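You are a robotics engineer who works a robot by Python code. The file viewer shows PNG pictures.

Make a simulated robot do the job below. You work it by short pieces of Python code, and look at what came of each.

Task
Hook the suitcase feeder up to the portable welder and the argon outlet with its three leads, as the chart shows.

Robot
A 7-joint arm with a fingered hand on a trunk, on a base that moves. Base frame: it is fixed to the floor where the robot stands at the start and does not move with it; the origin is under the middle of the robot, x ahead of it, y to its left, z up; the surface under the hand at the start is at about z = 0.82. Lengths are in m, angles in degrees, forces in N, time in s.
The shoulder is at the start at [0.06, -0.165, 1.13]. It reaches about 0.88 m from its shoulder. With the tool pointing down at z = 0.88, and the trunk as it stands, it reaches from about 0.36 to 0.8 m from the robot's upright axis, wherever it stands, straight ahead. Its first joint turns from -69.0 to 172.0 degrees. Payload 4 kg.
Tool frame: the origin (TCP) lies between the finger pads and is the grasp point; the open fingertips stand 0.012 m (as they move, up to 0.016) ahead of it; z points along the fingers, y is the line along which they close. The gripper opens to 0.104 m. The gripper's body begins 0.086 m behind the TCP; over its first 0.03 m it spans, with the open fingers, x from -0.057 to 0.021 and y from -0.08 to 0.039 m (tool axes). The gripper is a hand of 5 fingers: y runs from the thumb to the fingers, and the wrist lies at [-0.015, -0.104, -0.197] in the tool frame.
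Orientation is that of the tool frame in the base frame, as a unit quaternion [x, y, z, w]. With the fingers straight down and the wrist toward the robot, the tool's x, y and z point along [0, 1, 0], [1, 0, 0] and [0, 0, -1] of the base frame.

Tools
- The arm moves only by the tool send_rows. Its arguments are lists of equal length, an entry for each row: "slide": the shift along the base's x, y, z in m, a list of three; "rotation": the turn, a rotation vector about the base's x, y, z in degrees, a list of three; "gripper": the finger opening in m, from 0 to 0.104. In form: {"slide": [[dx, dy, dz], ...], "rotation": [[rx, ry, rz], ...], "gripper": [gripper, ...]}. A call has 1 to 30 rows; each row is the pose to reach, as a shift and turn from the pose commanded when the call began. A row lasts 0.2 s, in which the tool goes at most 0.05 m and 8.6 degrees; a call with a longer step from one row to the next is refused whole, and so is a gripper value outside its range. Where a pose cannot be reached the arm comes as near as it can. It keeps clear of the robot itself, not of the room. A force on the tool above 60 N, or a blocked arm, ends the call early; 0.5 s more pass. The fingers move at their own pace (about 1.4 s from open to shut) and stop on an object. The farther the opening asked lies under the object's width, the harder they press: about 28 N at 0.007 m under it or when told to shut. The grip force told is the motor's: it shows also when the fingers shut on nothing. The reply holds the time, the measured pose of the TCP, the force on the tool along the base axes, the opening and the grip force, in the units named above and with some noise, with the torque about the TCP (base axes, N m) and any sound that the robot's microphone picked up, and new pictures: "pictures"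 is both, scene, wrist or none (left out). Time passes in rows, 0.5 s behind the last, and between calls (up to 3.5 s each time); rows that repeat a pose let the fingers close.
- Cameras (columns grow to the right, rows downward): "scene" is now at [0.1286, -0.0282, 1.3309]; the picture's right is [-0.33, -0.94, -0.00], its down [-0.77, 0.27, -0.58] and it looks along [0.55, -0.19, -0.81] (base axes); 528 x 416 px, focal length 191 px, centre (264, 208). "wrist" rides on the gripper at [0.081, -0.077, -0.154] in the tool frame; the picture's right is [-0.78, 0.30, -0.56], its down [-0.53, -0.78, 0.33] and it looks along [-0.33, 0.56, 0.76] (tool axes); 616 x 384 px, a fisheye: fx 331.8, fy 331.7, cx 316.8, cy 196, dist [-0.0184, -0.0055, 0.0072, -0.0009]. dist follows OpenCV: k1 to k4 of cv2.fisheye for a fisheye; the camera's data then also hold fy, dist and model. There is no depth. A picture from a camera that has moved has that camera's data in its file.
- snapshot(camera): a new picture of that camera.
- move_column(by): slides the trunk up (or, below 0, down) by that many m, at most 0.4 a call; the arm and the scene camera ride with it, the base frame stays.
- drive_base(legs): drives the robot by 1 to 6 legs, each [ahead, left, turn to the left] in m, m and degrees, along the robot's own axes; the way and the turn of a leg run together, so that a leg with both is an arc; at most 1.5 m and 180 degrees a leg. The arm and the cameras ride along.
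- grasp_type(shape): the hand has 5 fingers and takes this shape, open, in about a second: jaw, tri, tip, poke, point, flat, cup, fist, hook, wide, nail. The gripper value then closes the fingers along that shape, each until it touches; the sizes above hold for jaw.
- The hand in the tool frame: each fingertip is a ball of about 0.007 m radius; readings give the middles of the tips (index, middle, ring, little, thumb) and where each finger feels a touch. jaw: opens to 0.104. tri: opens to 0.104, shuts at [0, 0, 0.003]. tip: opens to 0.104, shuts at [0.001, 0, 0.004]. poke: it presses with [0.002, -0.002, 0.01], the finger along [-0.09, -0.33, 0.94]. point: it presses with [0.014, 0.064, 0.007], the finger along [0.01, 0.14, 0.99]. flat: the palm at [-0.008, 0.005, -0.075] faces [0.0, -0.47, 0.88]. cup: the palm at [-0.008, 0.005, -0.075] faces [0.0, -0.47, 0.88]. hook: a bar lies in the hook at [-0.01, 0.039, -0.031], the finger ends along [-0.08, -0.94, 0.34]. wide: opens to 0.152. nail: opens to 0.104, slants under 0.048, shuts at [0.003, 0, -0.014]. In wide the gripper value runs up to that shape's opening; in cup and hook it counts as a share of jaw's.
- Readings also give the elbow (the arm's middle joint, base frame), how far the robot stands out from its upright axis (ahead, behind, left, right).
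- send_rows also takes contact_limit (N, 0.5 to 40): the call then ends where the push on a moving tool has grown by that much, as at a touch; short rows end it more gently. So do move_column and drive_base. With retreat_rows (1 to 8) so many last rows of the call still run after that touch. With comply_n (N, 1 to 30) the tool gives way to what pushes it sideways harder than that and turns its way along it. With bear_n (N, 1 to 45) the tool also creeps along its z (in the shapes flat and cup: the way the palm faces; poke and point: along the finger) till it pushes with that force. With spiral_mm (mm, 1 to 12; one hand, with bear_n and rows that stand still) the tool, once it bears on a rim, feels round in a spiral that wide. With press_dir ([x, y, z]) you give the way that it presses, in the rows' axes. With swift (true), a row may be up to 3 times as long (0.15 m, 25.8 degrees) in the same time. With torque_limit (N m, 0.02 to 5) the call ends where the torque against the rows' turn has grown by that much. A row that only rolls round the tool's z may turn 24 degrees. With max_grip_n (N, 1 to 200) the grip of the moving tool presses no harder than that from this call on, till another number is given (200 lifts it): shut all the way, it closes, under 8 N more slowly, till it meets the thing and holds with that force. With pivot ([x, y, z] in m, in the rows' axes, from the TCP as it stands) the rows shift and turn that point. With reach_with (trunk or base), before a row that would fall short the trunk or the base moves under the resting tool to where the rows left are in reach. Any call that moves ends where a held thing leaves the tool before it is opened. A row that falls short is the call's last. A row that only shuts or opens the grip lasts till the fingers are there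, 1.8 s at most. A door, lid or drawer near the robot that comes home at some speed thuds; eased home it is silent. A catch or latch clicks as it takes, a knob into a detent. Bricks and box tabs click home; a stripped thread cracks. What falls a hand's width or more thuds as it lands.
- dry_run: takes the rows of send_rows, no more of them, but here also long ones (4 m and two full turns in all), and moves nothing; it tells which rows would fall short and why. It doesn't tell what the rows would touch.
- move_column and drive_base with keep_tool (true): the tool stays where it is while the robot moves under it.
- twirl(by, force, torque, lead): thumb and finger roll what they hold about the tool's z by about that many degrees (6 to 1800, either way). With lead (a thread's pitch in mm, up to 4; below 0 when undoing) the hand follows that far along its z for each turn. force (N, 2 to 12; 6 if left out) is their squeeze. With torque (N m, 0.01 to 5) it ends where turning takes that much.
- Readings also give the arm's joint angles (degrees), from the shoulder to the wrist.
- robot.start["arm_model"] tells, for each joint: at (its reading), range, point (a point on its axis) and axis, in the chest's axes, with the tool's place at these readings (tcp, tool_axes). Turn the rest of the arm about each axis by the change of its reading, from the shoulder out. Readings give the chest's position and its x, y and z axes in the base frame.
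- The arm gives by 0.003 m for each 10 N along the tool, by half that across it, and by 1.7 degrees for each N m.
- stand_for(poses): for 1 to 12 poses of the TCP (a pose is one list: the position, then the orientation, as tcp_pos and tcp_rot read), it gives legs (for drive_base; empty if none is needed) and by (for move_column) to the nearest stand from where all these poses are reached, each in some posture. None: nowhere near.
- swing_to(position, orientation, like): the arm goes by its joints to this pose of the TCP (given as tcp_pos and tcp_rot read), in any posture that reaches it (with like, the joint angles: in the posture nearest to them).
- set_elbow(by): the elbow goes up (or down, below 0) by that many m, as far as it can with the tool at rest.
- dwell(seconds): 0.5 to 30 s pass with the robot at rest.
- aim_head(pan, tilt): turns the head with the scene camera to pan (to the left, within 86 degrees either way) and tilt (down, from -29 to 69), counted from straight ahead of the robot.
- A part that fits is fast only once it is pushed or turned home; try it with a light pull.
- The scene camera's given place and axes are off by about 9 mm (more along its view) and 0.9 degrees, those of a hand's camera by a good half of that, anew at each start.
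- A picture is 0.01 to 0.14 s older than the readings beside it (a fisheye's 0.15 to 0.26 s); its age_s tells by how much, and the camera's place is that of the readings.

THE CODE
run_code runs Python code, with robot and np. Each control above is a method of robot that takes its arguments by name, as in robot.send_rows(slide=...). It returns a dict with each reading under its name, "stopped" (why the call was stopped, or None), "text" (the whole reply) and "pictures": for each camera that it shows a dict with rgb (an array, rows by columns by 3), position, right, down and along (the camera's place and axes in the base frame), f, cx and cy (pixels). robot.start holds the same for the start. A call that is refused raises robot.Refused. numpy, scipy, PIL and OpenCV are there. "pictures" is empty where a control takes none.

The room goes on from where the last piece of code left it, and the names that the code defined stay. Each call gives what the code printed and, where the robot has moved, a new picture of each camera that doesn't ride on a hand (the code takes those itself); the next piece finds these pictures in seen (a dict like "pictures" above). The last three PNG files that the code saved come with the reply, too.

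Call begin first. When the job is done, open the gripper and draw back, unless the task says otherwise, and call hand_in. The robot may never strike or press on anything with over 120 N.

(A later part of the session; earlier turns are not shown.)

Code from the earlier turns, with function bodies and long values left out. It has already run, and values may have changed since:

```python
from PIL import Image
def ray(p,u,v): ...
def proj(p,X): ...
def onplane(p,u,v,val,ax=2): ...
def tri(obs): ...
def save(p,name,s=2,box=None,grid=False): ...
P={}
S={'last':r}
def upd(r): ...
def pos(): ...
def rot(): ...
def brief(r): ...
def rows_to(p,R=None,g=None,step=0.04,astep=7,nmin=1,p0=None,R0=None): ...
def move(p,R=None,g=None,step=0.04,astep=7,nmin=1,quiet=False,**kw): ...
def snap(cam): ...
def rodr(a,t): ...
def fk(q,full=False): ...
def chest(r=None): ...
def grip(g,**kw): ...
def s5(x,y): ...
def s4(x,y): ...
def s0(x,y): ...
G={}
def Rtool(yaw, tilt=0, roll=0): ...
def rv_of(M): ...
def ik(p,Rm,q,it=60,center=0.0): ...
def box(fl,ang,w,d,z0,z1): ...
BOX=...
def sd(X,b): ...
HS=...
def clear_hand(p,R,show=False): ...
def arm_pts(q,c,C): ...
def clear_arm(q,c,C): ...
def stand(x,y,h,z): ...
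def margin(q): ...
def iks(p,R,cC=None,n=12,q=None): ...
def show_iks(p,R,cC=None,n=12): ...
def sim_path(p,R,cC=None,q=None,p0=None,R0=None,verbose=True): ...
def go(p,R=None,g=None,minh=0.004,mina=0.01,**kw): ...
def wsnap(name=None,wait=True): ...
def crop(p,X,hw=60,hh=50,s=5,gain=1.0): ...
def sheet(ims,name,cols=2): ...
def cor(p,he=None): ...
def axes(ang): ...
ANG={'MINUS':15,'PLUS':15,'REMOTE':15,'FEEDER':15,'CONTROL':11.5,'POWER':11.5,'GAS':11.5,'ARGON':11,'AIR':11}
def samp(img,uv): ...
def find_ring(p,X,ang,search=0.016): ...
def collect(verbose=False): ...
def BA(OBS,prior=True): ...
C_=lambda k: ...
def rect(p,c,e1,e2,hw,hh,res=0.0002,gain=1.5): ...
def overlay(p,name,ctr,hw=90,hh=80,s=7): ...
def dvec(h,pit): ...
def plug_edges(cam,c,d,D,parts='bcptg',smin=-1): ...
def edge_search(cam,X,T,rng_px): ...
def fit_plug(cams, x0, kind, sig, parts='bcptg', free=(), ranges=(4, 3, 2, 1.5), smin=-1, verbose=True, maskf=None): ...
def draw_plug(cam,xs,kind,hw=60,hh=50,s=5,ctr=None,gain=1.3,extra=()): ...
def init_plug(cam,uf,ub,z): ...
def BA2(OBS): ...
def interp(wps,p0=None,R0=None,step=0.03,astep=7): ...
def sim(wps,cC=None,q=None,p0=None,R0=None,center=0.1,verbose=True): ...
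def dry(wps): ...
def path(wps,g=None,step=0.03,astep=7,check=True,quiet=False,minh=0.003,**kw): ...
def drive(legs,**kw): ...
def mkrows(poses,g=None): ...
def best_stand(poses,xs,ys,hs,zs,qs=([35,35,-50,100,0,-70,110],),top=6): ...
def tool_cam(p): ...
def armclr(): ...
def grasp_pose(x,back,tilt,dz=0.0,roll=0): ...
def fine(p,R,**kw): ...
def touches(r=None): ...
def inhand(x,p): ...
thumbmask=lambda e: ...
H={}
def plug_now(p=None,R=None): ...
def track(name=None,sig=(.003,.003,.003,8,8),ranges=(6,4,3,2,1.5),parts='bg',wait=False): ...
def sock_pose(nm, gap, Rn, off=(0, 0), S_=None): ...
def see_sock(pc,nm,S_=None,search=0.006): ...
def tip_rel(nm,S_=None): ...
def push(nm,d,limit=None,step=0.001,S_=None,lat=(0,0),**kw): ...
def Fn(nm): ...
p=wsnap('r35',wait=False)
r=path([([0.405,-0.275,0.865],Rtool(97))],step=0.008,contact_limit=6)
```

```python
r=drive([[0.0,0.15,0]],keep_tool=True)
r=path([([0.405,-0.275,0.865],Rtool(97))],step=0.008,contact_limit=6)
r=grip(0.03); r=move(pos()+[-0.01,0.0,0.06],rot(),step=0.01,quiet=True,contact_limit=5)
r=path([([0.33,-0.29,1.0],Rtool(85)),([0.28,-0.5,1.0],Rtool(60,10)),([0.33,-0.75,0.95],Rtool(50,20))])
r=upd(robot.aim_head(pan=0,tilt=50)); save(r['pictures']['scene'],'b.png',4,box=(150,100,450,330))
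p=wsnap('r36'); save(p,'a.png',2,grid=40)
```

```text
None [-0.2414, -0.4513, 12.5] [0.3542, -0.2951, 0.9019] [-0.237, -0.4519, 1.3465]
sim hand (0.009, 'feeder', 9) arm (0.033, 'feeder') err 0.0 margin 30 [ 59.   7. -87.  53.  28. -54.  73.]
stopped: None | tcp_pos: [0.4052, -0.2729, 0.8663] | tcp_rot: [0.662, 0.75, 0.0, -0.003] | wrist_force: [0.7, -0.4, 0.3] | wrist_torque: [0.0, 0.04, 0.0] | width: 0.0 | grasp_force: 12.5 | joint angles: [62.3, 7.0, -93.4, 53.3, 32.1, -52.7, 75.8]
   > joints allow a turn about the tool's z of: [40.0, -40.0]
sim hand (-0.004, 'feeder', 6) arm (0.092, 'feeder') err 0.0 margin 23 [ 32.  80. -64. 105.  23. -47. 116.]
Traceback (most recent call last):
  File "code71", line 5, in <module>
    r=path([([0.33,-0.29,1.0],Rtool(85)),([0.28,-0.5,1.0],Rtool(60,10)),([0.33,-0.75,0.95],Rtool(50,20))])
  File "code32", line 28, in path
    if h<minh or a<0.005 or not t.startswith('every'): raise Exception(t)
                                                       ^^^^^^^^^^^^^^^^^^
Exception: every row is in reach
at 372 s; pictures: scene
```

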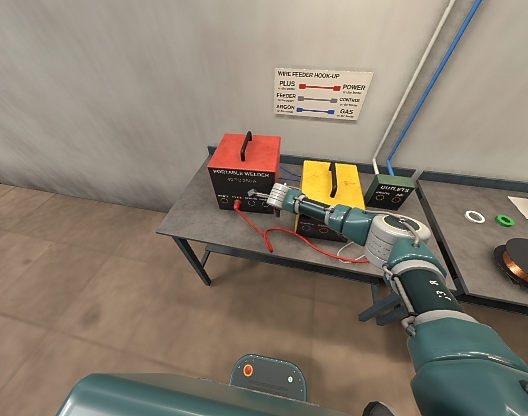

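```python
r=path([([0.29,-0.28,0.97],Rtool(85)),([0.27,-0.5,1.0],Rtool(60,10)),([0.33,-0.75,0.95],Rtool(50,20))])
r=upd(robot.aim_head(pan=0,tilt=50)); save(r['pictures']['scene'],'b.png',4,box=(150,100,450,330))
p=wsnap('r36'); save(p,'a.png',2,grid=40)
```

```text
sim hand (0.023, 'feeder', 9) arm (0.095, 'feeder') err 0.0 margin 21 [ 31.  79. -63. 105.  23. -48. 116.]
stopped: None | tcp_pos: [0.3296, -0.7487, 0.9514] | tcp_rot: [0.894, 0.414, 0.157, -0.073] | wrist_force: [-0.4, -0.8, 0.0] | wrist_torque: [0.02, -0.02, 0.0] | width: 0.0305 | grasp_force: 0.0 | joint angles: [51.9, 80.3, -86.5, 106.3, 22.3, -47.7, 121.1]
   > joints allow a turn about the tool's z of: [110.0, -40.0]
at 378 s; pictures: scene, b.png, a.png
```

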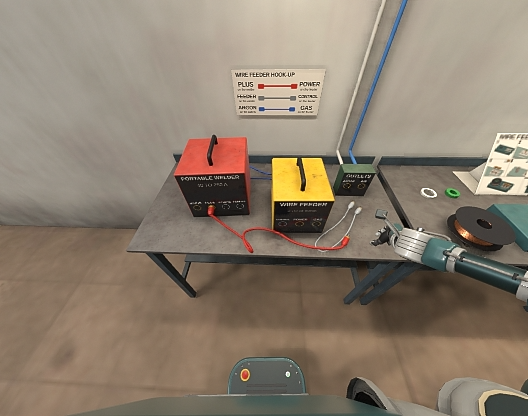

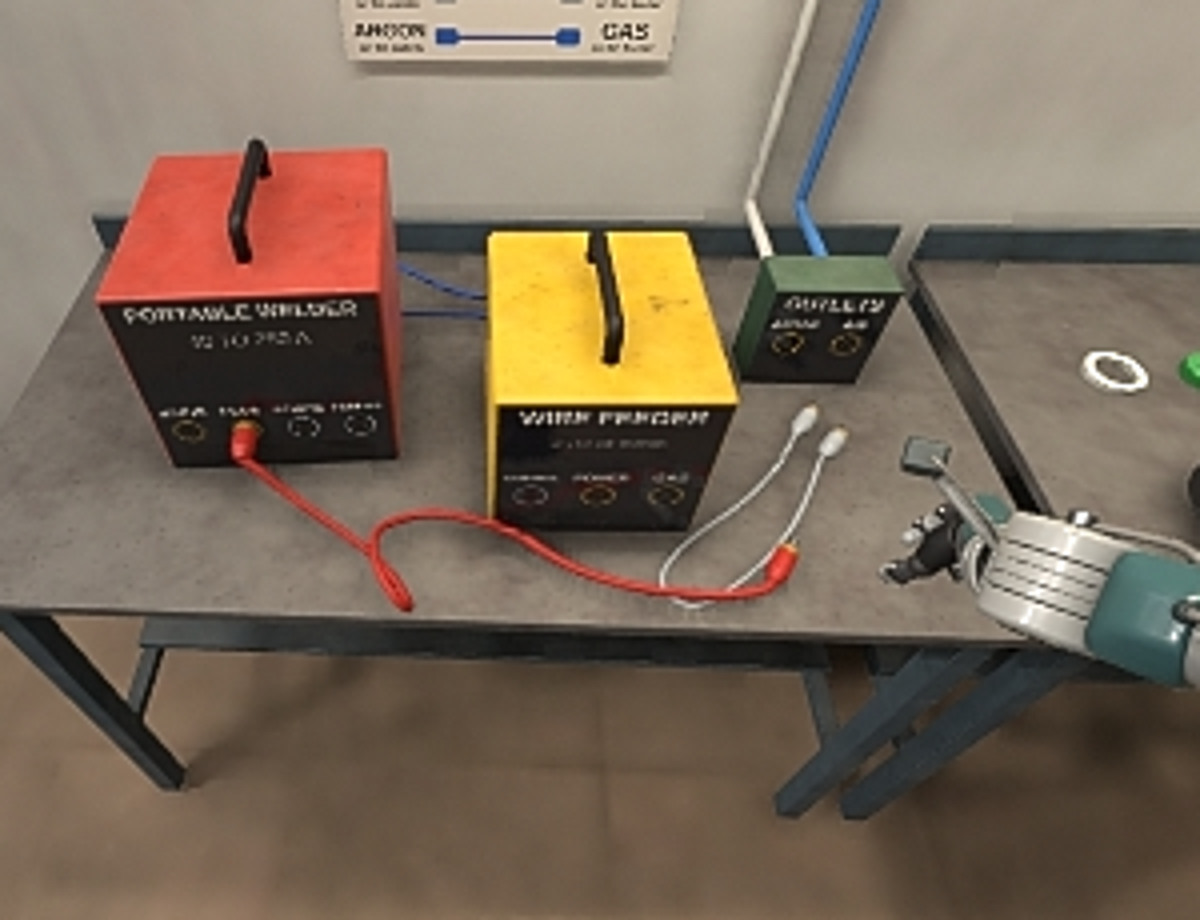

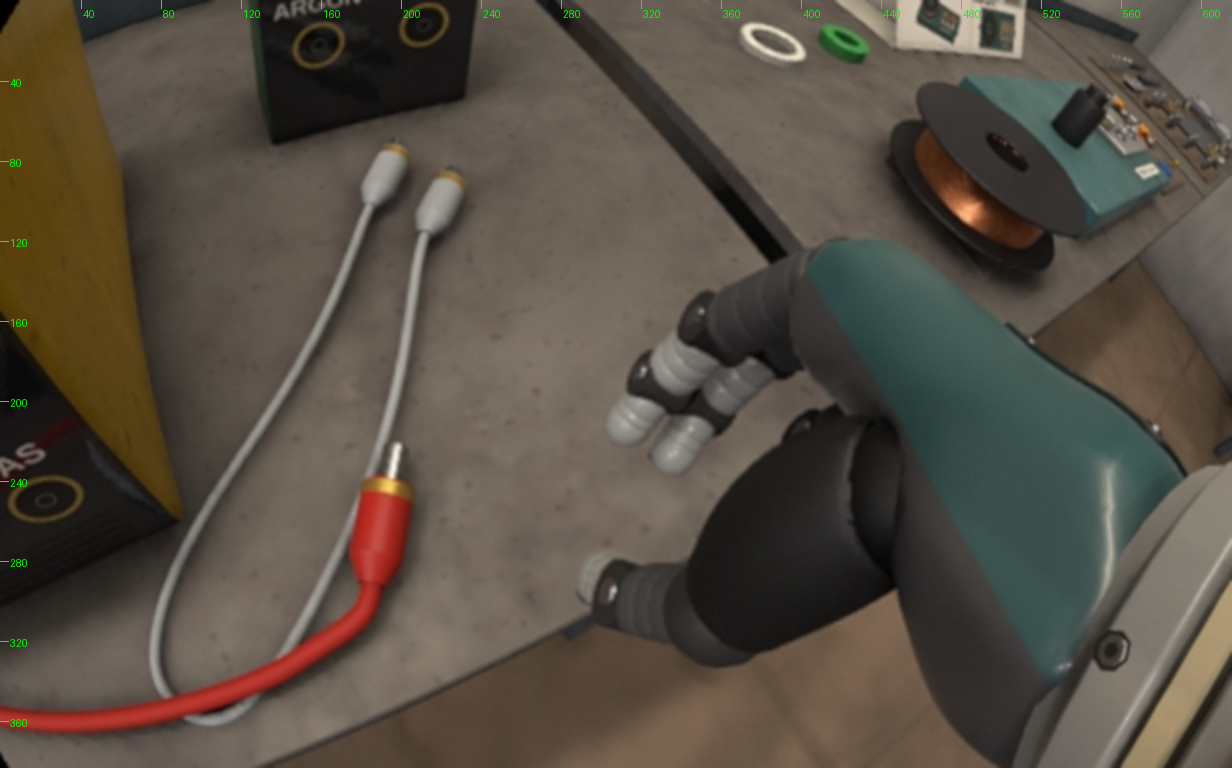

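```python
xA=init_plug(C_('r36'),(194,241),(186,291),0.8325); xA,_=fit_plug([C_('r36')],xA,'red',[.005,.005,.0005,8,.7],parts='bcg',ranges=(6,4,3,2,1.5))
for t in (15,20,25,30):
    tp,Rg=grasp_pose(xA,0.021,t,0.0); print(t,tp,clear_hand(tp,Rg))
tp,Rg=grasp_pose(xA,0.021,25,0.0); n,v,z=axes(11)
o=best_stand([(tp,Rg),(G['POWER']-0.022*n+[0,0,0.003],Rtool(11,25))],[-0.3,-0.22,-0.15],[-0.5,-0.4,-0.3,-0.2],[-10,12],[1.28,1.4])
```

```text
red [  0.3992  -0.6856   0.8324 -25.2327   0.0622] sd [0.0003 0.0002 0.0005 0.5918 0.6685] {} rms 0.43
15 [ 0.3794 -0.6762  0.836 ] {'feeder': (-0.017, 20), 'table': (0.001, 1), 'hF': (0.053, 20)}
20 [ 0.3791 -0.6761  0.8359] {'feeder': (-0.004, 20), 'table': (0.001, 1), 'hF': (0.059, 20)}
25 [ 0.3788 -0.676   0.8358] {'table': (-0.0, 1), 'feeder': (0.005, 21), 'hF': (0.067, 20)}
30 [ 0.3786 -0.6759  0.8356] {'feeder': (-0.004, 21), 'table': (-0.001, 1), 'hF': (0.077, 20)}
at 378 s; pictures: none, as the robot has not moved
```

```python
for dy in (0,6,12,18):
  for t in (20,25,30,35):
    x=xA.copy(); x[:3]=xA[:3]-0.021*dvec(xA[3],0)+0.021*dvec(xA[3]+dy,0); x[3]+=dy
    tp,Rg=grasp_pose(x,0.021,t,0.0); c=clear_hand(tp,Rg); print(dy,t,c['feeder'],(tp+Rg.apply(HS[21,:3])).round(3))
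```

```text
0 20 (-0.004, 20) [ 0.437 -0.61   1.018]
0 25 (0.005, 21) [ 0.422 -0.603  1.019]
0 30 (-0.004, 21) [ 0.407 -0.596  1.019]
0 35 (-0.002, 21) [ 0.392 -0.59   1.018]
6 20 (0.004, 22) [ 0.429 -0.605  1.018]
6 25 (-0.001, 21) [ 0.414 -0.599  1.019]
6 30 (-0.004, 21) [ 0.399 -0.594  1.019]
6 35 (0.006, 21) [ 0.383 -0.589  1.018]
12 20 (0.001, 21) [ 0.422 -0.6    1.018]
12 25 (-0.004, 21) [ 0.406 -0.596  1.019]
12 30 (0.002, 21) [ 0.39  -0.593  1.019]
12 35 (0.015, 21) [ 0.374 -0.589  1.018]
18 20 (-0.004, 21) [ 0.413 -0.596  1.018]
18 25 (-0.003, 21) [ 0.397 -0.594  1.019]
18 30 (0.009, 21) [ 0.381 -0.592  1.019]
18 35 (0.024, 21) [ 0.365 -0.59   1.018]
at 378 s; pictures: none, as the robot has not moved
```

```python
r=drive([[0.04,-0.10,0]],keep_tool=True); r=grip(0.036)
gp=xA[:3]-0.018*dvec(xA[3],0); Rg=Rtool(xA[3]+180); tp=gp+[0,0,0.0045]; print(clear_hand(tp,Rg))
r=path([([0.36,-0.72,0.93],Rtool(100,5)),(tp+[0,0,0.04],Rg)]); p=wsnap('r37'); xA,_=fit_plug([cor(p)],xA,'red',[.005,.005,.0005,8,.7],parts='bcg',ranges=(4,3,2,1.5))
Image.fromarray(draw_plug(cor(p),xA,'red',100,70,5)).save('a.png')
gp=xA[:3]-0.018*dvec(xA[3],0); Rg=Rtool(xA[3]+180); tp=gp+[0,0,0.0045]
W=[(tp,Rg),(tp+[0,-0.02,0.02],Rg),([0.405,-0.77,0.855],Rtool(165)),([0.40,-0.755,0.837],Rtool(175))]; sim(W); print(dry(W))
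```

```text
None [-0.1838, -0.5393, 12.2] [0.3296, -0.7492, 0.9506] [-0.1801, -0.5449, 1.3453]
{'table': (0.004, 0), 'feeder': (0.044, 5), 'hF': (0.205, 7)}
sim hand (0.044, 'feeder', 5) arm (0.153, 'feeder') err 0.0 margin 24 [ 48.  59. -77.  82. 101. -34. -48.]
stopped: None | tcp_pos: [0.3827, -0.679, 0.8789] | tcp_rot: [0.216, 0.976, 0.003, 0.0] | wrist_force: [0.8, 0.3, 0.9] | wrist_torque: [-0.01, -0.02, 0.0] | width: 0.0352 | grasp_force: 0.0 | joint angles: [66.9, 59.6, -104.7, 83.3, 117.8, -24.3, -54.7]
   > joints allow a turn about the tool's z of: [10.0, -140.0]
red [  0.4008  -0.6859   0.8323 -24.7871  -0.1094] sd [0.0003 0.0002 0.0004 0.5476 0.6527] {} rms 0.56
sim hand (0.044, 'feeder', 5) arm (0.151, 'feeder') err 0.0 margin 48 [ 40.  50. -57.  54. 110. -61. -92.]
every row is in reach
at 386 s; pictures: scene, a.png
```

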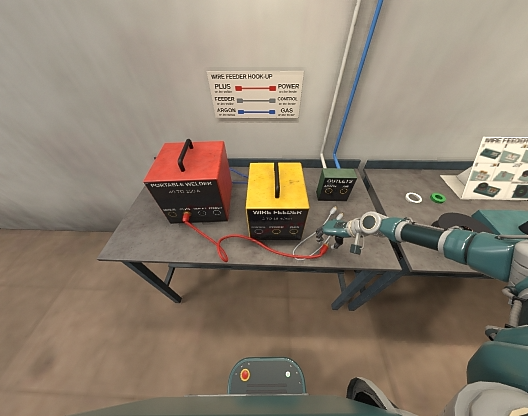

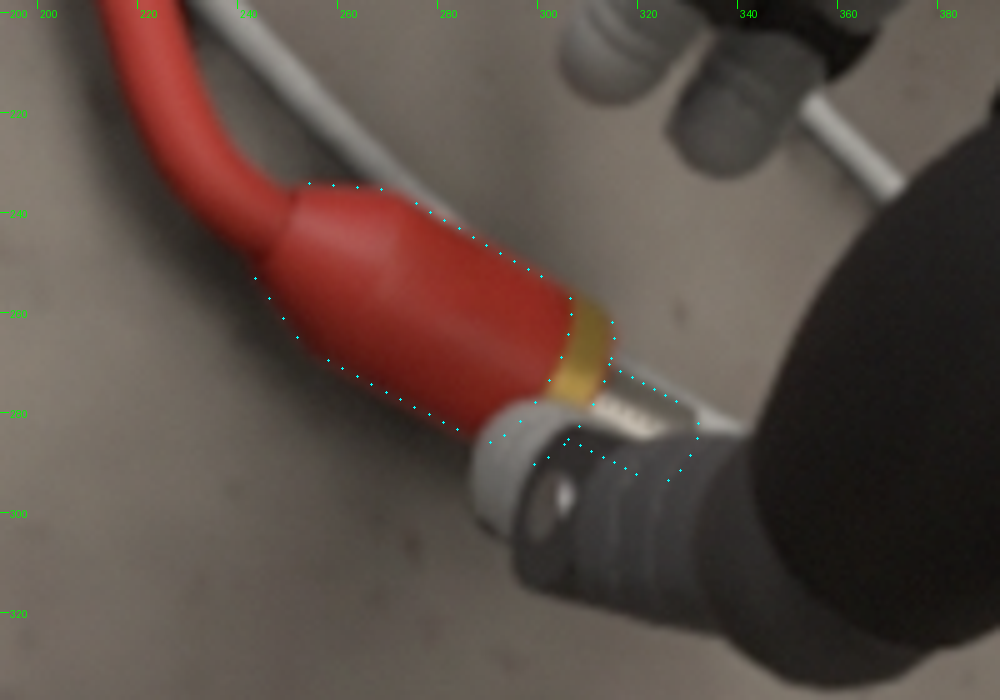

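```python
r=fine(tp+[0,0,0.012],Rg); r=move(tp,Rg,step=0.003,contact_limit=3,quiet=True)
r=grip(0.005,max_grip_n=16); print(touches())
r=path([(tp+[0,-0.02,0.02],Rg),([0.41,-0.775,0.853],Rtool(160))],step=0.01,astep=5)
r=move([0.408,-0.76,0.8375],Rtool(170),step=0.004,contact_limit=4)
r=grip(0.022); r=grip(0.038); r=move(pos()+[0,0,0.05],rot(),step=0.01,quiet=True)
p=wsnap('r38'); save(p,'a.png',2,grid=40)
```

```text
touch: [[0.0104, 0.0111, 0.0047], [-0.0092, 0.0113, 0.0034], -, -, [0.0007, -0.0137, 0.0046]]
sim hand (0.064, 'feeder', 5) arm (0.171, 'feeder') err 0.0 margin 45 [ 43.  57. -67.  61. 119. -48. -80.]
stopped: None | tcp_pos: [0.4096, -0.774, 0.8522] | tcp_rot: [0.176, 0.984, 0.001, -0.004] | wrist_force: [0.3, 0.9, -1.0] | wrist_torque: [-0.01, -0.01, -0.03] | width: 0.014 | grasp_force: 16.1 | joint angles: [55.6, 58.2, -90.4, 61.3, 134.7, -41.8, -85.7]
   > touch: [[0.0099, 0.0107, 0.0052], [-0.0087, 0.0109, 0.0039], -, -, [-0.0001, -0.014, 0.0035]]
   > joints allow a turn about the tool's z of: [30.0, -50.0]
stopped: stopped in row 6: the force on the tool changed by as much as was asked; the commanded pose now lies on the row's line, as far along as the tool got | tcp_pos: [0.4084, -0.7612, 0.8375] | tcp_rot: [0.088, 0.996, 0.0, 0.001] | wrist_force: [0.3, -1.0, 0.7] | wrist_torque: [0.0, 0.0, 0.01] | width: 0.014 | grasp_force: 15.8 | joint angles: [54.3, 53.2, -88.2, 54.3, 134.3, -49.3, -95.5]
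   > touch: [[0.0101, 0.0112, 0.0051], [-0.0091, 0.0106, 0.004], -, -, [-0.0004, -0.0143, 0.0045]]
   > joints allow a turn about the tool's z of: [40.0, -40.0]
   > stopped in row 6: the force on the tool changed by as much as was asked; the commanded pose now lies on the row's line, as far along as the tool got
at 401 s; pictures: scene, a.png
```

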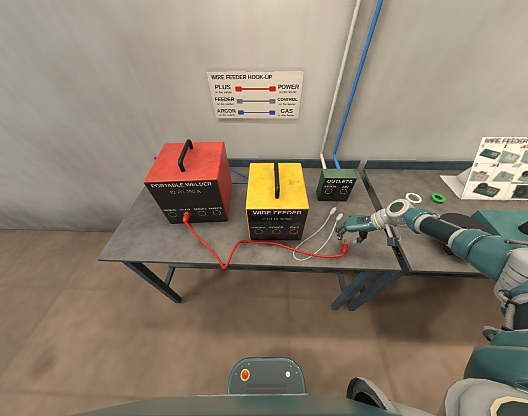

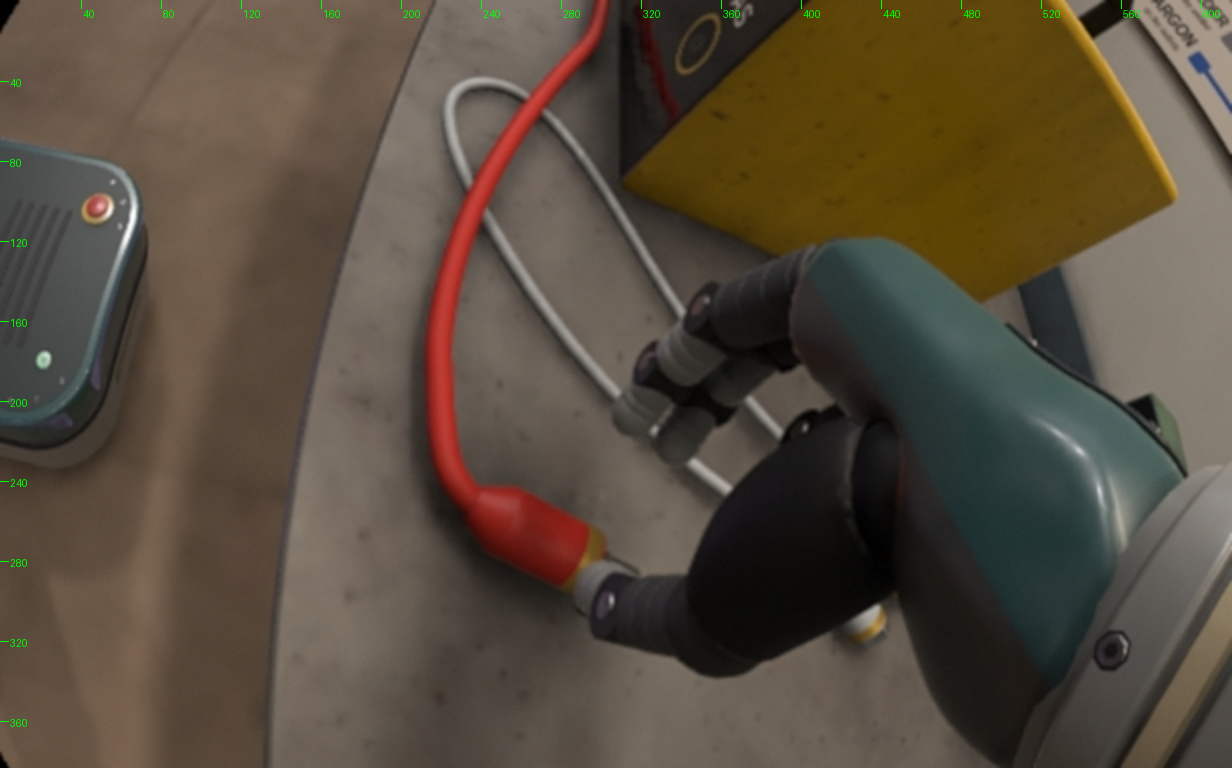

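```python
xA,_=fit_plug([C_('r38')],[0.426,-0.765,0.8325,-12,0],'red',[.005,.005,.0005,8,.7],parts='bcg',ranges=(6,4,3,2,1.5))
tp,Rg=grasp_pose(xA,0.021,20,0.0); print(clear_hand(tp,Rg))
o=best_stand([(tp,Rg),(G['POWER']-0.022*n+[0,0,0.003],Rtool(11,20))],[-0.25,-0.18,-0.1],[-0.5,-0.4,-0.3,-0.2],[-10,12],[1.3,1.41])
```

```text
red [ 0.4252 -0.7653  0.8327 -9.0918 -0.3676] sd [0.0003 0.0003 0.0004 0.527  0.6508] {} rms 0.46
{'table': (0.001, 1), 'feeder': (0.039, 20), 'hF': (0.144, 20)}
(31, 0.039, (-0.1, -0.2, 12, 1.41)) [  7.  55. -31.  55.  17. -52. 134.] [ -3.  51. -33. 105.  -1. -84. 140.]
(26, 0.039, (-0.1, -0.2, -10, 1.41)) [ 33.  32. -40.  41.   3. -52. 119.] [ 15.  31. -47.  96.  -9. -84. 123.]
(24, 0.039, (-0.25, -0.5, 12, 1.41)) [ 36.  20. -35.  39.  -6. -73. 137.] [ 34.   3. -44.  57. -15. -91. 134.]
(24, 0.039, (-0.18, -0.3, 12, 1.41)) [ 21.  43. -32.  50.   8. -62. 132.] [ 14.  33. -39.  91.  -6. -91. 133.]
(23, 0.039, (-0.18, -0.4, -10, 1.41)) [ 38.  12. -43.  40.  -9. -68. 130.] [ 27.   0. -54.  70. -19. -90. 126.]
(23, 0.039, (-0.1, -0.3, -10, 1.41)) [ 26.  29. -40.  58.  -3. -67. 127.] [ 16.  19. -51.  94. -17. -92. 124.]
at 401 s; pictures: none, as the robot has not moved
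```

```python
r=path([([0.39,-0.76,0.95],Rtool(110,5)),([0.38,-0.77,0.93],Rtool(30,20))],quiet=True)
r=upd(robot.move_column(by=0.06,keep_tool=True))
r=drive([[0.04,0.19,0],[0,0,-10]],keep_tool=True); r=grip(0.04)
r=path([(tp+[-0.005,0,0.04],Rg)]); p=wsnap('r39'); xA,_=fit_plug([cor(p)],xA,'red',[.005,.005,.0005,8,.7],parts='bg',ranges=(4,3,2,1.5),maskf=thumbmask)
Image.fromarray(draw_plug(cor(p),xA,'red',100,70,5)).save('a.png')
tp,Rg=grasp_pose(xA,0.021,20,-0.0005); Ri=Rtool(11,20)
W=[(tp,Rg),(tp+[-0.02,0.01,0.05],Rg),([0.33,-0.65,0.91],Rtool(5,20)),(G['POWER']-0.07*n,Ri),(G['POWER']-0.022*n,Ri)]; sim(W); print(dry(W)); print(S['last']['robot x, y, heading'])
```

```text
sim hand (0.116, 'feeder', 21) arm (0.162, 'feeder') err 0.0 margin 34 [ 19.  59. -45. 109.  13. -81. 125.]
None [-0.1846, -0.3437, 2.3] [0.3782, -0.7704, 0.9309] [-0.1795, -0.352, 1.4046]
sim hand (0.044, 'feeder', 20) arm (0.044, 'feeder') err 0.0 margin 33 [ 36.  42. -58.  63.  16. -74. 139.]
stopped: None | tcp_pos: [0.3989, -0.763, 0.8758] | tcp_rot: [0.982, -0.079, 0.172, 0.012] | wrist_force: [0.6, 1.1, 0.0] | wrist_torque: [-0.02, 0.02, -0.01] | width: 0.0404 | grasp_force: 0.2 | joint angles: [51.5, 45.7, -88.9, 63.1, 31.9, -69.2, 151.8]
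   > joints allow a turn about the tool's z of: [70.0, -100.0]
red [ 0.4258 -0.7665  0.833  -8.89   -0.2013] sd [0.0002 0.0003 0.0005 0.6549 0.6503] {} rms 0.6
sim hand (0.004, 'feeder', 0) arm (0.04, 'feeder') err 0.0 margin 23 [ 13.   7. -27.  84. -29. -87. 114.]
every row is in reach
[-0.1846, -0.3437, 2.3]
at 416 s; pictures: scene, a.png
```

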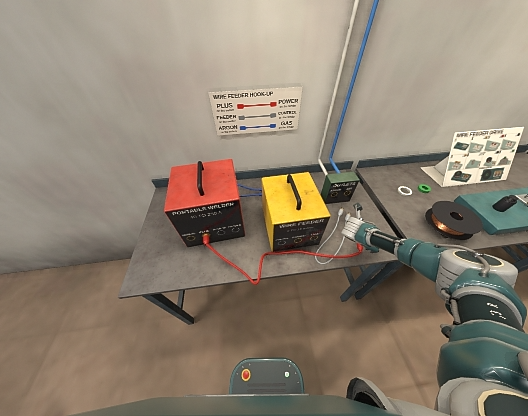

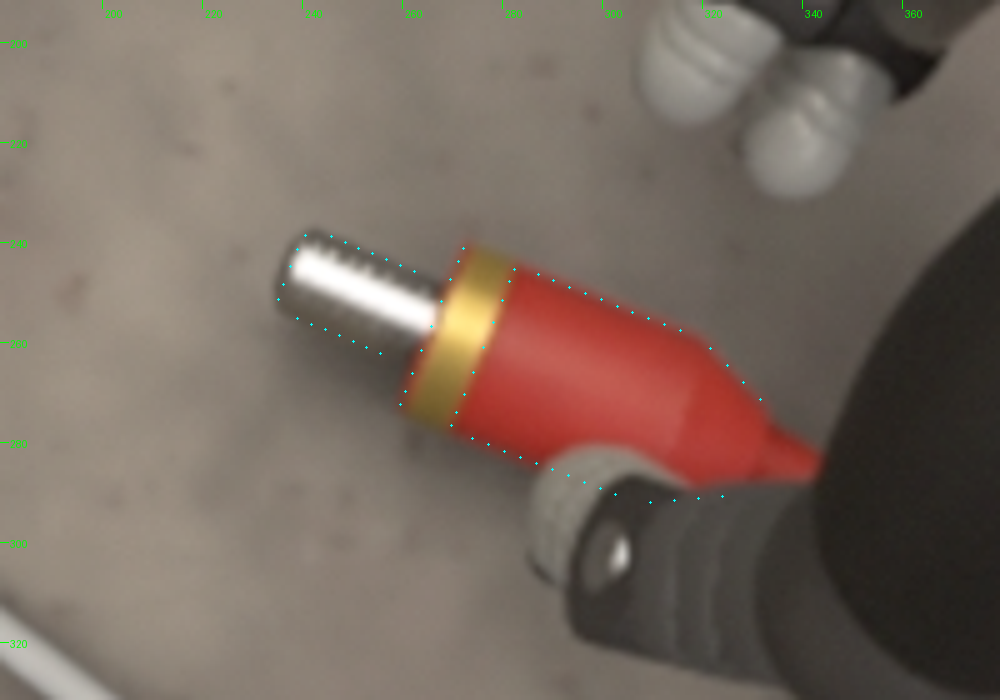

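```python
r=fine(tp+[0,0,0.015],Rg); r=fine(tp+[0,0,0.004],Rg,step=0.005); r=move(tp,Rg,step=0.002,contact_limit=3,quiet=True)
r=grip(0.005,max_grip_n=20); brief(r)
p=wsnap('r40',wait=False); xh,_=fit_plug([cor(p)],np.r_[xA[:2],0.8325,xA[3],0],'red',[.004,.004,.001,10,2],parts='bg',ranges=(4,3,2,1.5),maskf=thumbmask)
H['c'],H['d']=inhand(xh,p); print(H)
pi,Ri=sock_pose('POWER',0.025,Rtool(11,20))
r=path([(pos()+[-0.03,0.0,0.05],rot()),([0.31,-0.66,0.91],Rtool(5,20)),([0.29,-0.53,0.905],Ri),(pi,Ri)],step=0.015,astep=6)
pc,x=track('r41'); Sk=see_sock(pc,'POWER'); print(tip_rel('POWER',Sk))
Image.fromarray(draw_plug(pc,x,'red',100,70,6,extra=[Sk])).save('a.png'); save(pc,'b.png',1.5)
```

```text
stopped: None | tcp_pos: [0.4015, -0.7649, 0.8363] | tcp_rot: [0.982, -0.073, 0.173, 0.016] | wrist_force: [-1.1, -0.1, 1.4] | wrist_torque: [0.01, -0.04, -0.03] | width: 0.019 | grasp_force: 20.2 | joint angles: [48.4, 39.9, -88.6, 52.0, 30.4, -63.1, 151.2]
   > mean force: [0.12, -0.16, 0.72]
   > touch: [[0.0084, 0.0118, 0.0041], [-0.0082, 0.0109, 0.0021], -, -, [-0.0004, -0.0124, 0.003]]
   > joints allow a turn about the tool's z of: [40.0, -100.0]
red [  0.4241  -0.7677   0.833  -12.0116   0.8078] sd [0.0002 0.0005 0.0009 0.6933 1.1273] {} rms 0.48
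{'c': array([ 0.0202, -0.0007,  0.0109]), 'd': array([0.9425, 0.0602, 0.3286]), 'kind': 'red'}
sim hand (0.041, 'feeder', 21) arm (0.055, 'feeder') err 0.0 margin 22 [  8.  14. -32.  94. -25. -90. 115.]
stopped: None | tcp_pos: [0.3222, -0.4891, 0.8999] | tcp_rot: [0.978, 0.122, 0.165, -0.021] | wrist_force: [-0.3, -0.4, -0.8] | wrist_torque: [-0.03, 0.0, -0.02] | width: 0.0189 | grasp_force: 20.0 | joint angles: [46.6, 34.7, -90.5, 94.9, 16.5, -93.8, 157.5]
   > touch: [[0.0082, 0.0118, 0.0041], [-0.0081, 0.011, 0.003], -, -, [-0.0001, -0.0132, 0.0034]]
   > joints allow a turn about the tool's z of: [110.0, -130.0]
in hand c [ 0.0193 -0.0018  0.0097] tilt 19.0 yaw 0.2 at x=0 [ 0.     -0.0019  0.0031] | world [ 0.3425 -0.482   0.897  13.9888  0.1894]
ring [0.016  0.6333 0.0678] shift n,v mm -0.8 -0.7
[-25.    0.3   1.6]
at 427 s; pictures: scene, a.png, b.png
```

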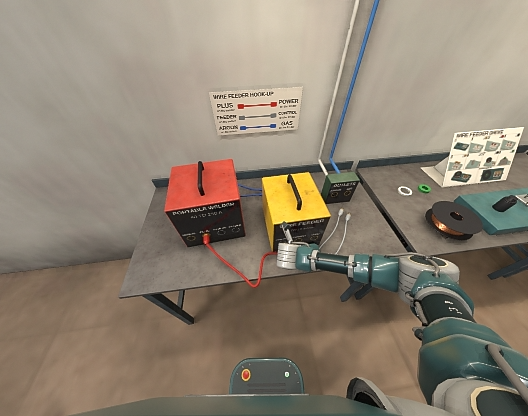

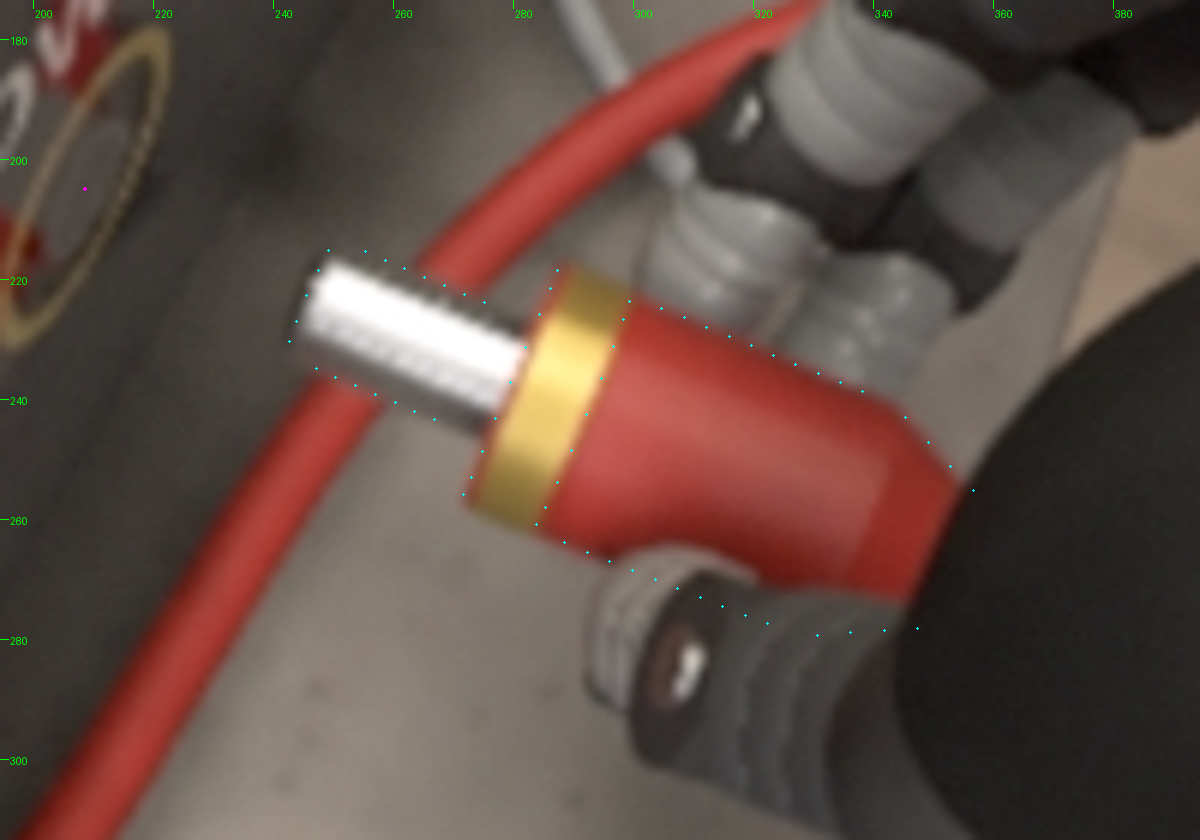

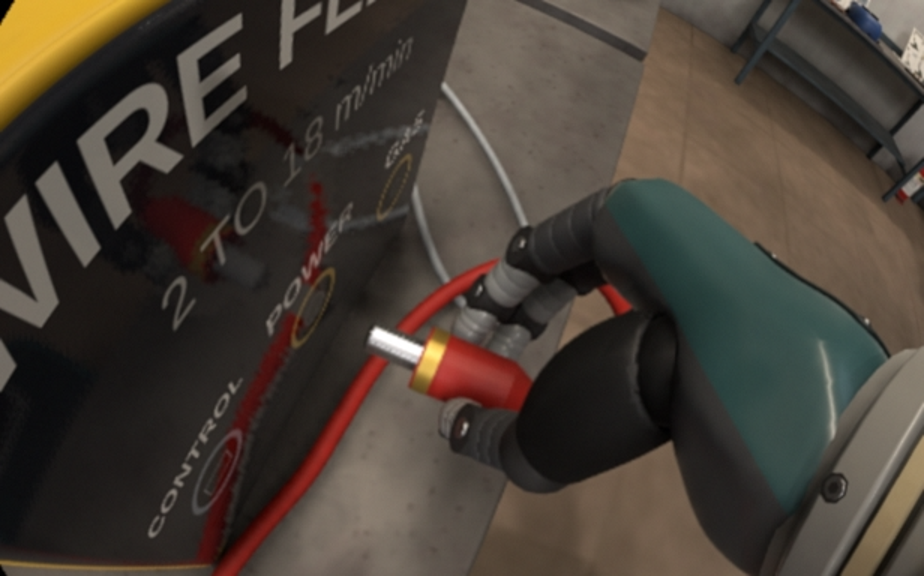

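```python
pi,Ri=sock_pose('POWER',0.008,rot(),S_=Sk); r=fine(pi,Ri,step=0.006)
pc,x=track('r42'); print(tip_rel('POWER',Sk)); i1=draw_plug(pc,x,'red',80,50,5,extra=[Sk])
pi,Ri=sock_pose('POWER',0.004,rot(),S_=Sk); r=fine(pi,Ri,step=0.006); print(tip_rel('POWER',Sk))
r=push('POWER',0.016,limit=5,S_=Sk)
pc,x=track('r43'); print(tip_rel('POWER',Sk)); sheet([i1,draw_plug(pc,x,'red',80,50,5,extra=[Sk])],'a.png',1)
```

```text
in hand c [0.0178 0.0005 0.0142] tilt 24.0 yaw 3.4 at x=0 [ 0.     -0.0007  0.0062] | world [ 0.357  -0.4789  0.8901  7.9512 -4.997 ]
[-10.2  -1.6  -7.1]
[-3.4 -0.9 -0.2]
tip [ 5.7 -1.2 -1.8] F n,v,z [-2.2  0.6 -2.1] T [ 0.01  0.07 -0.02] w 0.0189 20.0 ['stopped in row 13: the force on the tool changed by as much as was ask']
in hand c [ 0.0193 -0.0014  0.0118] tilt 22.7 yaw 0.2 at x=0 [ 0.     -0.0014  0.0037] | world [ 0.3726 -0.4748  0.8966 14.473   0.7711]
[5.9 1.8 1.3]
at 433 s; pictures: scene, a.png
```

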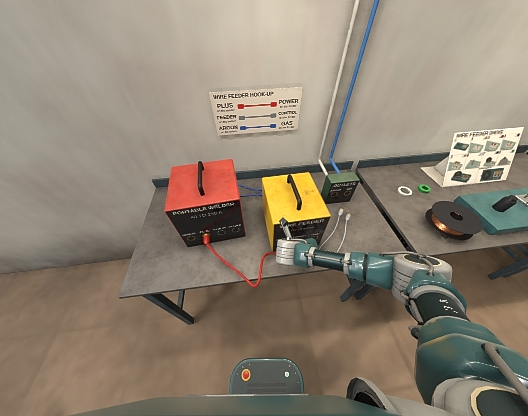

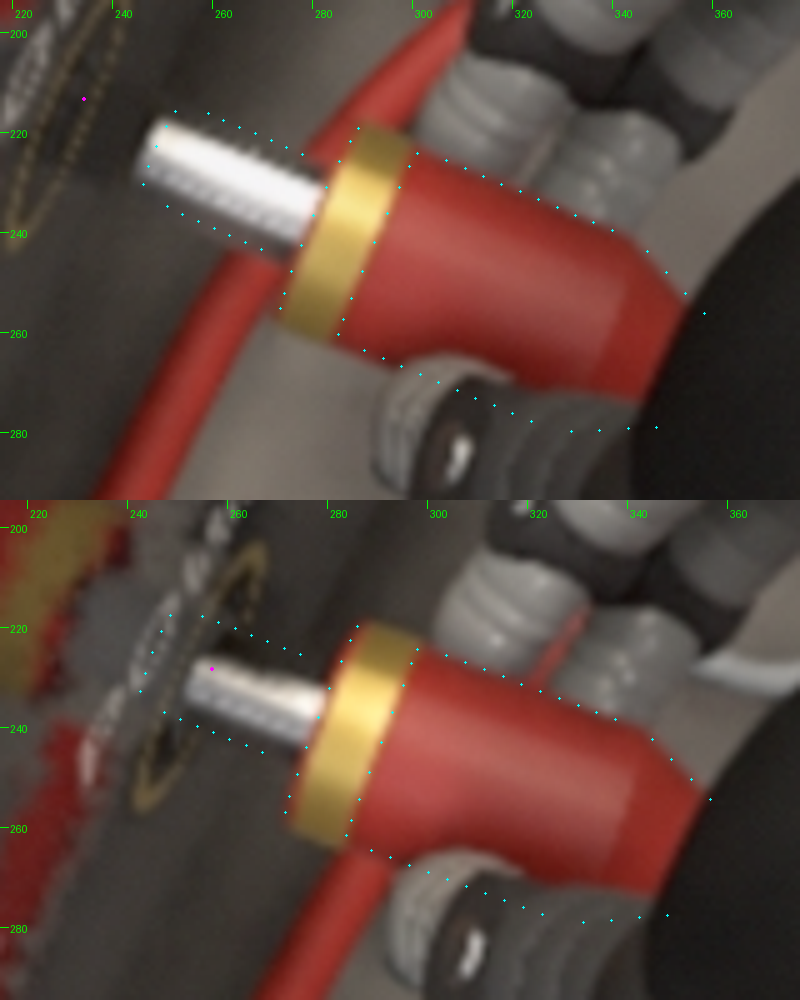

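```python
print(pos(),rot().as_euler('zyx',degrees=True))
def seat(nm,S_,fmax=27,d=0.003,nmax=12,gain=0.0003,**kw):
    n,v,z=axes(ANG[nm])
    for i in range(nmax):
        F=np.array(S['last']['wrist_force']); lat=np.array([F@v,F@z+0.5]); lat=np.clip(np.sign(lat)*np.maximum(np.abs(lat)-1,0)*gain,-0.001,0.001)
        r=push(nm,d,S_=S_,lat=lat,**kw)
        if 'heard' in r['text'] or -Fn(nm)>fmax or r['stopped']: break
    return r
r=push('POWER',0.001,S_=Sk,lat=(0,-0.003),max_grip_n=24)
r=seat('POWER',Sk)
p=wsnap('r44',wait=False); Image.fromarray(crop(cor(p),Sk,80,50,7,1.3)).save('a.png'); print(touches())
```

```text
[ 0.3513 -0.4818  0.8997] [ -15.9102   22.7105 -173.8353]
tip [6.5 1.6 1. ] F n,v,z [-2.5  2.3 -0.1] T [-0.01 -0.01  0.  ] w 0.0184 23.7 []
tip [ 7.2  1.8 -0.3] F n,v,z [-5.6  0.8 -0.2] T [0.03 0.05 0.02] w 0.0183 23.7 []
tip [ 8.2  1.  -1.1] F n,v,z [-9.8  0.2  1.1] T [0.04 0.02 0.01] w 0.0183 23.8 []
tip [13.9  3.2  1.2] F n,v,z [-9.7  0.  -0.1] T [-0.01  0.02 -0.07] w 0.0183 23.4 []
tip [14.2  2.4 -0.4] F n,v,z [-12.7   1.   -1.2] T [-0.    0.03 -0.02] w 0.0182 24.1 []
tip [14.7  2.2 -0.9] F n,v,z [-15.5   1.3   1. ] T [ 0.01  0.02 -0.03] w 0.0187 24.5 []
tip [17.   2.6 -0.3] F n,v,z [-17.1   1.8   1.6] T [ 0.04  0.03 -0.08] w 0.0189 24.4 []
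tip [18.   2.8  0.1] F n,v,z [-19.5   1.3   2. ] T [ 0.03  0.01 -0.13] w 0.0183 24.0 []
tip [20.3  2.8  1.1] F n,v,z [-21.4   1.2  -0.4] T [ 0.05  0.08 -0.15] w 0.0183 23.8 []
tip [22.6  1.9  1.2] F n,v,z [-21.7   0.2   2.1] T [-0.01  0.05 -0.15] w 0.0183 24.1 []
tip [24.6  2.3  1.8] F n,v,z [-24.7   1.2   1.7] T [ 0.03  0.1  -0.16] w 0.0186 24.5 []
tip [27.8  2.5  2.8] F n,v,z [-22.    0.9   0.1] T [ 0.02  0.07 -0.2 ] w 0.0186 23.8 ['heard: snap']
touch: [[0.0083, 0.0118, 0.0054], [-0.0086, 0.0111, 0.0029], -, -, [-0.0078, -0.0141, 0.0017]]
at 443 s; pictures: scene, a.png
```

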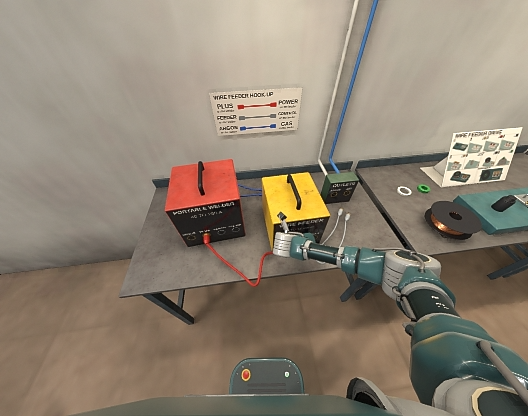

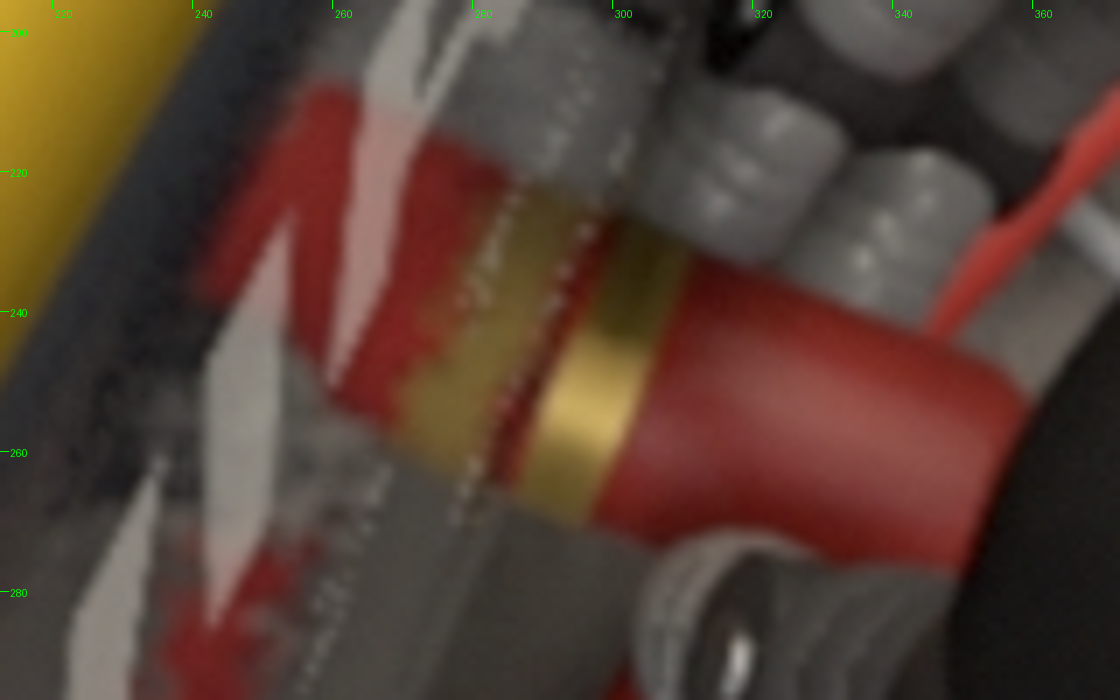

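```python
def unload_release(nm,S_,pull=4,gopen=0.04):
    n,v,z=axes(ANG[nm])
    for i in range(12):
        r=push(nm,-0.004 if Fn(nm)<-7 else -0.002,S_=S_)
        if Fn(nm)>pull: break
    p=wsnap(wait=False); i1=crop(cor(p),S_,80,50,5,1.3)
    r=push(nm,0.002,S_=S_)
    r=grip(gopen); return i1
i1=unload_release('POWER',Sk)
r=move(pos()-0.015*n+[0,0,0.035],rot(),step=0.006,contact_limit=5,quiet=True)
r=path([(G['POWER']-0.09*n+[0,-0.03,0.06],Rtool(45,35))],quiet=True)
p=wsnap('r45'); sheet([i1,crop(cor(p),Sk,80,50,5,1.3)],'a.png',1); save(p,'b.png',2)
```

```text
tip [27.6  2.6  2.9] F n,v,z [-16.7   0.2  -0.1] T [-0.02  0.02 -0.09] w 0.0184 23.8 []
tip [28.3  2.9  1.4] F n,v,z [-9.3  1.3 -0.8] T [ 0.04 -0.01 -0.05] w 0.0183 23.9 []
tip [27.7  3.   1.4] F n,v,z [-3.4  2.7 -1.6] T [ 0.    0.02 -0.02] w 0.0182 23.8 []
tip [27.1  3.5  2.2] F n,v,z [-2.7  0.7 -2.4] T [-0.02 -0.04 -0.04] w 0.0182 24.4 []
tip [26.9  2.   2.4] F n,v,z [ 2.5  1.3 -2.9] T [-0.03 -0.04  0.01] w 0.0181 24.3 []
tip [26.5  2.2  2.8] F n,v,z [ 5.4  0.6 -3. ] T [-0.04 -0.08 -0.07] w 0.0178 24.1 []
tip [26.7  2.1  2.6] F n,v,z [ 2.6  2.5 -2.1] T [-0.04 -0.03 -0.03] w 0.0178 23.7 []
sim hand (0.025, 'feeder', 0) arm (0.121, 'feeder') err 0.0 margin 23 [ 14.  56. -58. 115. -10. -60. 135.]
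at 454 s; pictures: scene, a.png, b.png
```

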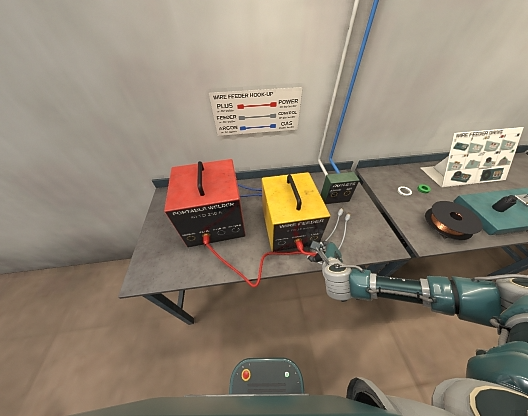

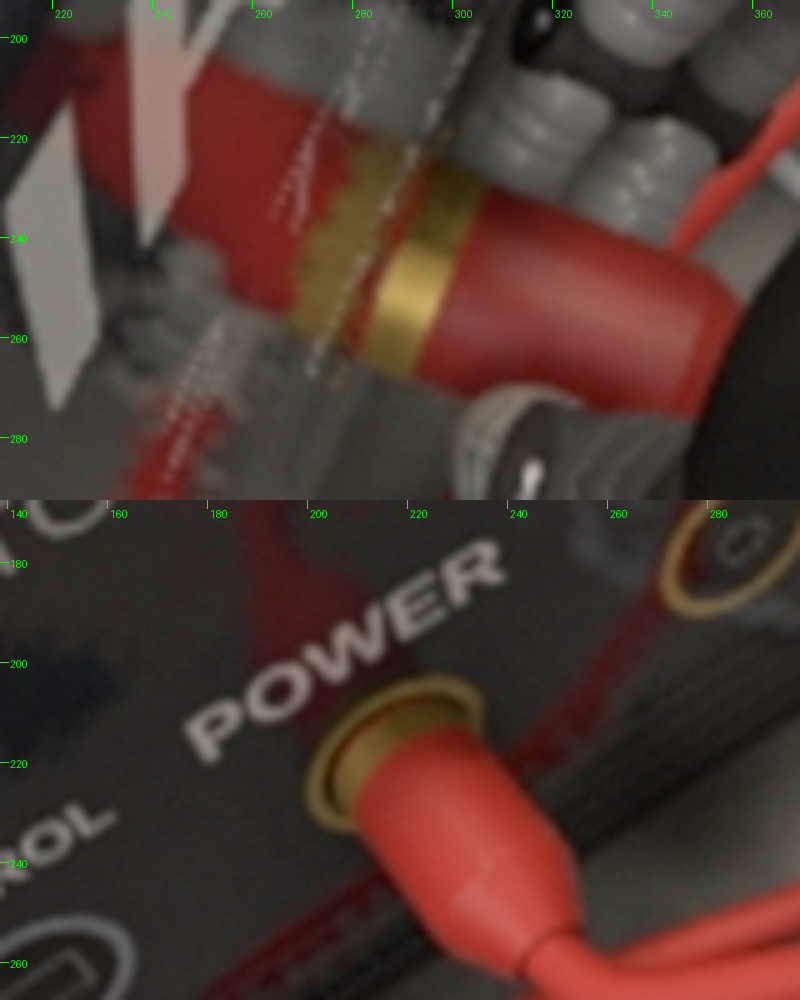

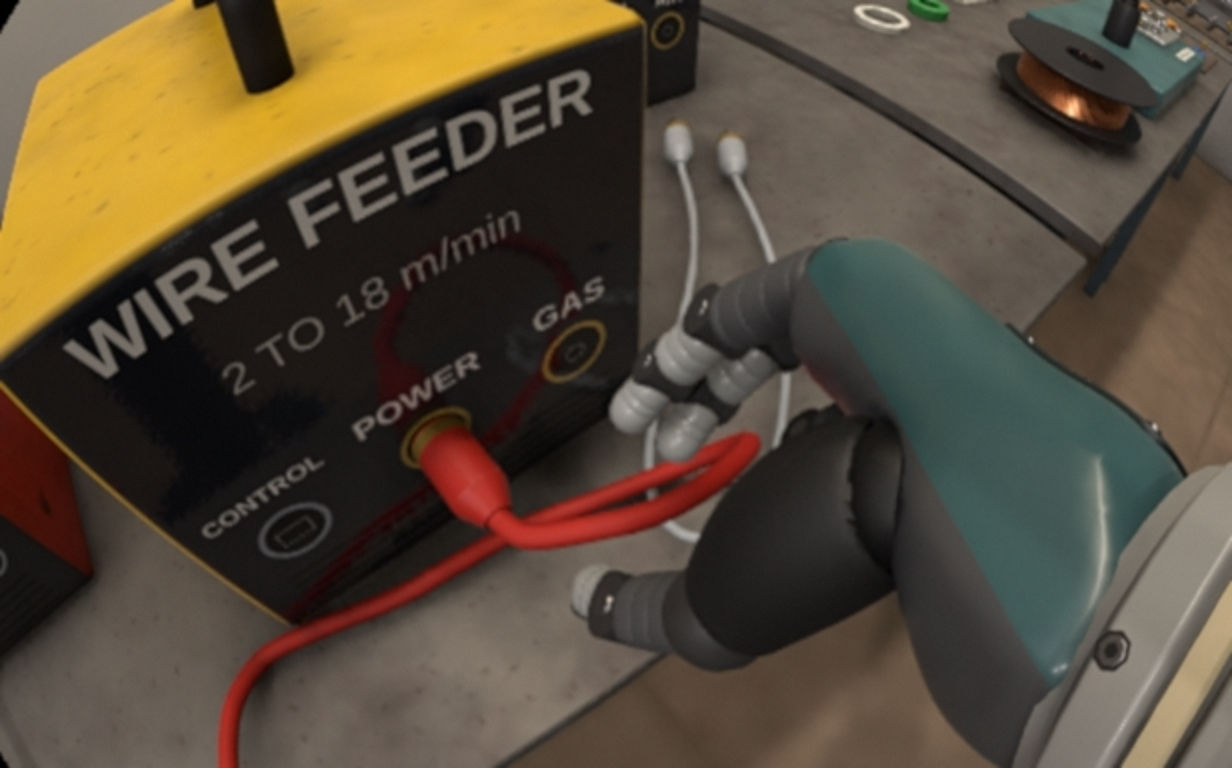

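```python
r=upd(robot.dwell(seconds=0.5)); brief(r); print(r['robot x, y, heading'],r['chest position'])
r=path([([0.29,-0.52,1.02],Rtool(50,30)),([0.36,-0.75,1.0],Rtool(60,20))],quiet=True)
r=drive([[0.05,-0.22,10]],keep_tool=True)
r=path([([0.56,-0.80,0.90],Rtool(55,15))]); p=wsnap('q1'); save(p,'a.png',2,grid=40)
r=upd(robot.aim_head(pan=0,tilt=50)); P['s10']=r['pictures']['scene']; save(P['s10'],'b.png',4,box=(110,100,410,330))
```

```text
stopped: None | tcp_pos: [0.2971, -0.5173, 0.9577] | tcp_rot: [0.883, 0.361, 0.278, -0.114] | wrist_force: [0.9, -0.3, 0.6] | wrist_torque: [0.0, -0.02, 0.01] | width: 0.0377 | grasp_force: 0.1 | joint angles: [46.0, 59.3, -97.0, 115.2, -9.0, -64.7, 154.8]
   > mean force: [-0.12, -0.18, 0.01]
[-0.1846, -0.3437, 2.3] [-0.1807, -0.3502, 1.4075]
sim hand (0.062, 'feeder', 5) arm (0.22, 'feeder') err 0.0 margin 19 [ 34.  77. -64.  92.  42. -27.  81.]
None [-0.1032, -0.5586, 12.5] [0.3608, -0.7426, 0.9973] [-0.103, -0.559, 1.4069]
sim hand (0.085, 'outlet', 5) arm (0.161, 'feeder') err 0.0 margin 24 [ 41.  53. -71.  72.  24. -42. 101.]
stopped: None | tcp_pos: [0.5633, -0.7983, 0.8995] | tcp_rot: [0.879, 0.459, 0.116, -0.063] | wrist_force: [-0.7, -0.7, 0.7] | wrist_torque: [0.02, 0.02, 0.0] | width: 0.0377 | grasp_force: 0.1 | joint angles: [60.2, 53.8, -102.1, 72.5, 26.6, -37.6, 117.6]
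   > joints allow a turn about the tool's z of: [90.0, -90.0]
at 467 s; pictures: scene, a.png, b.png
```

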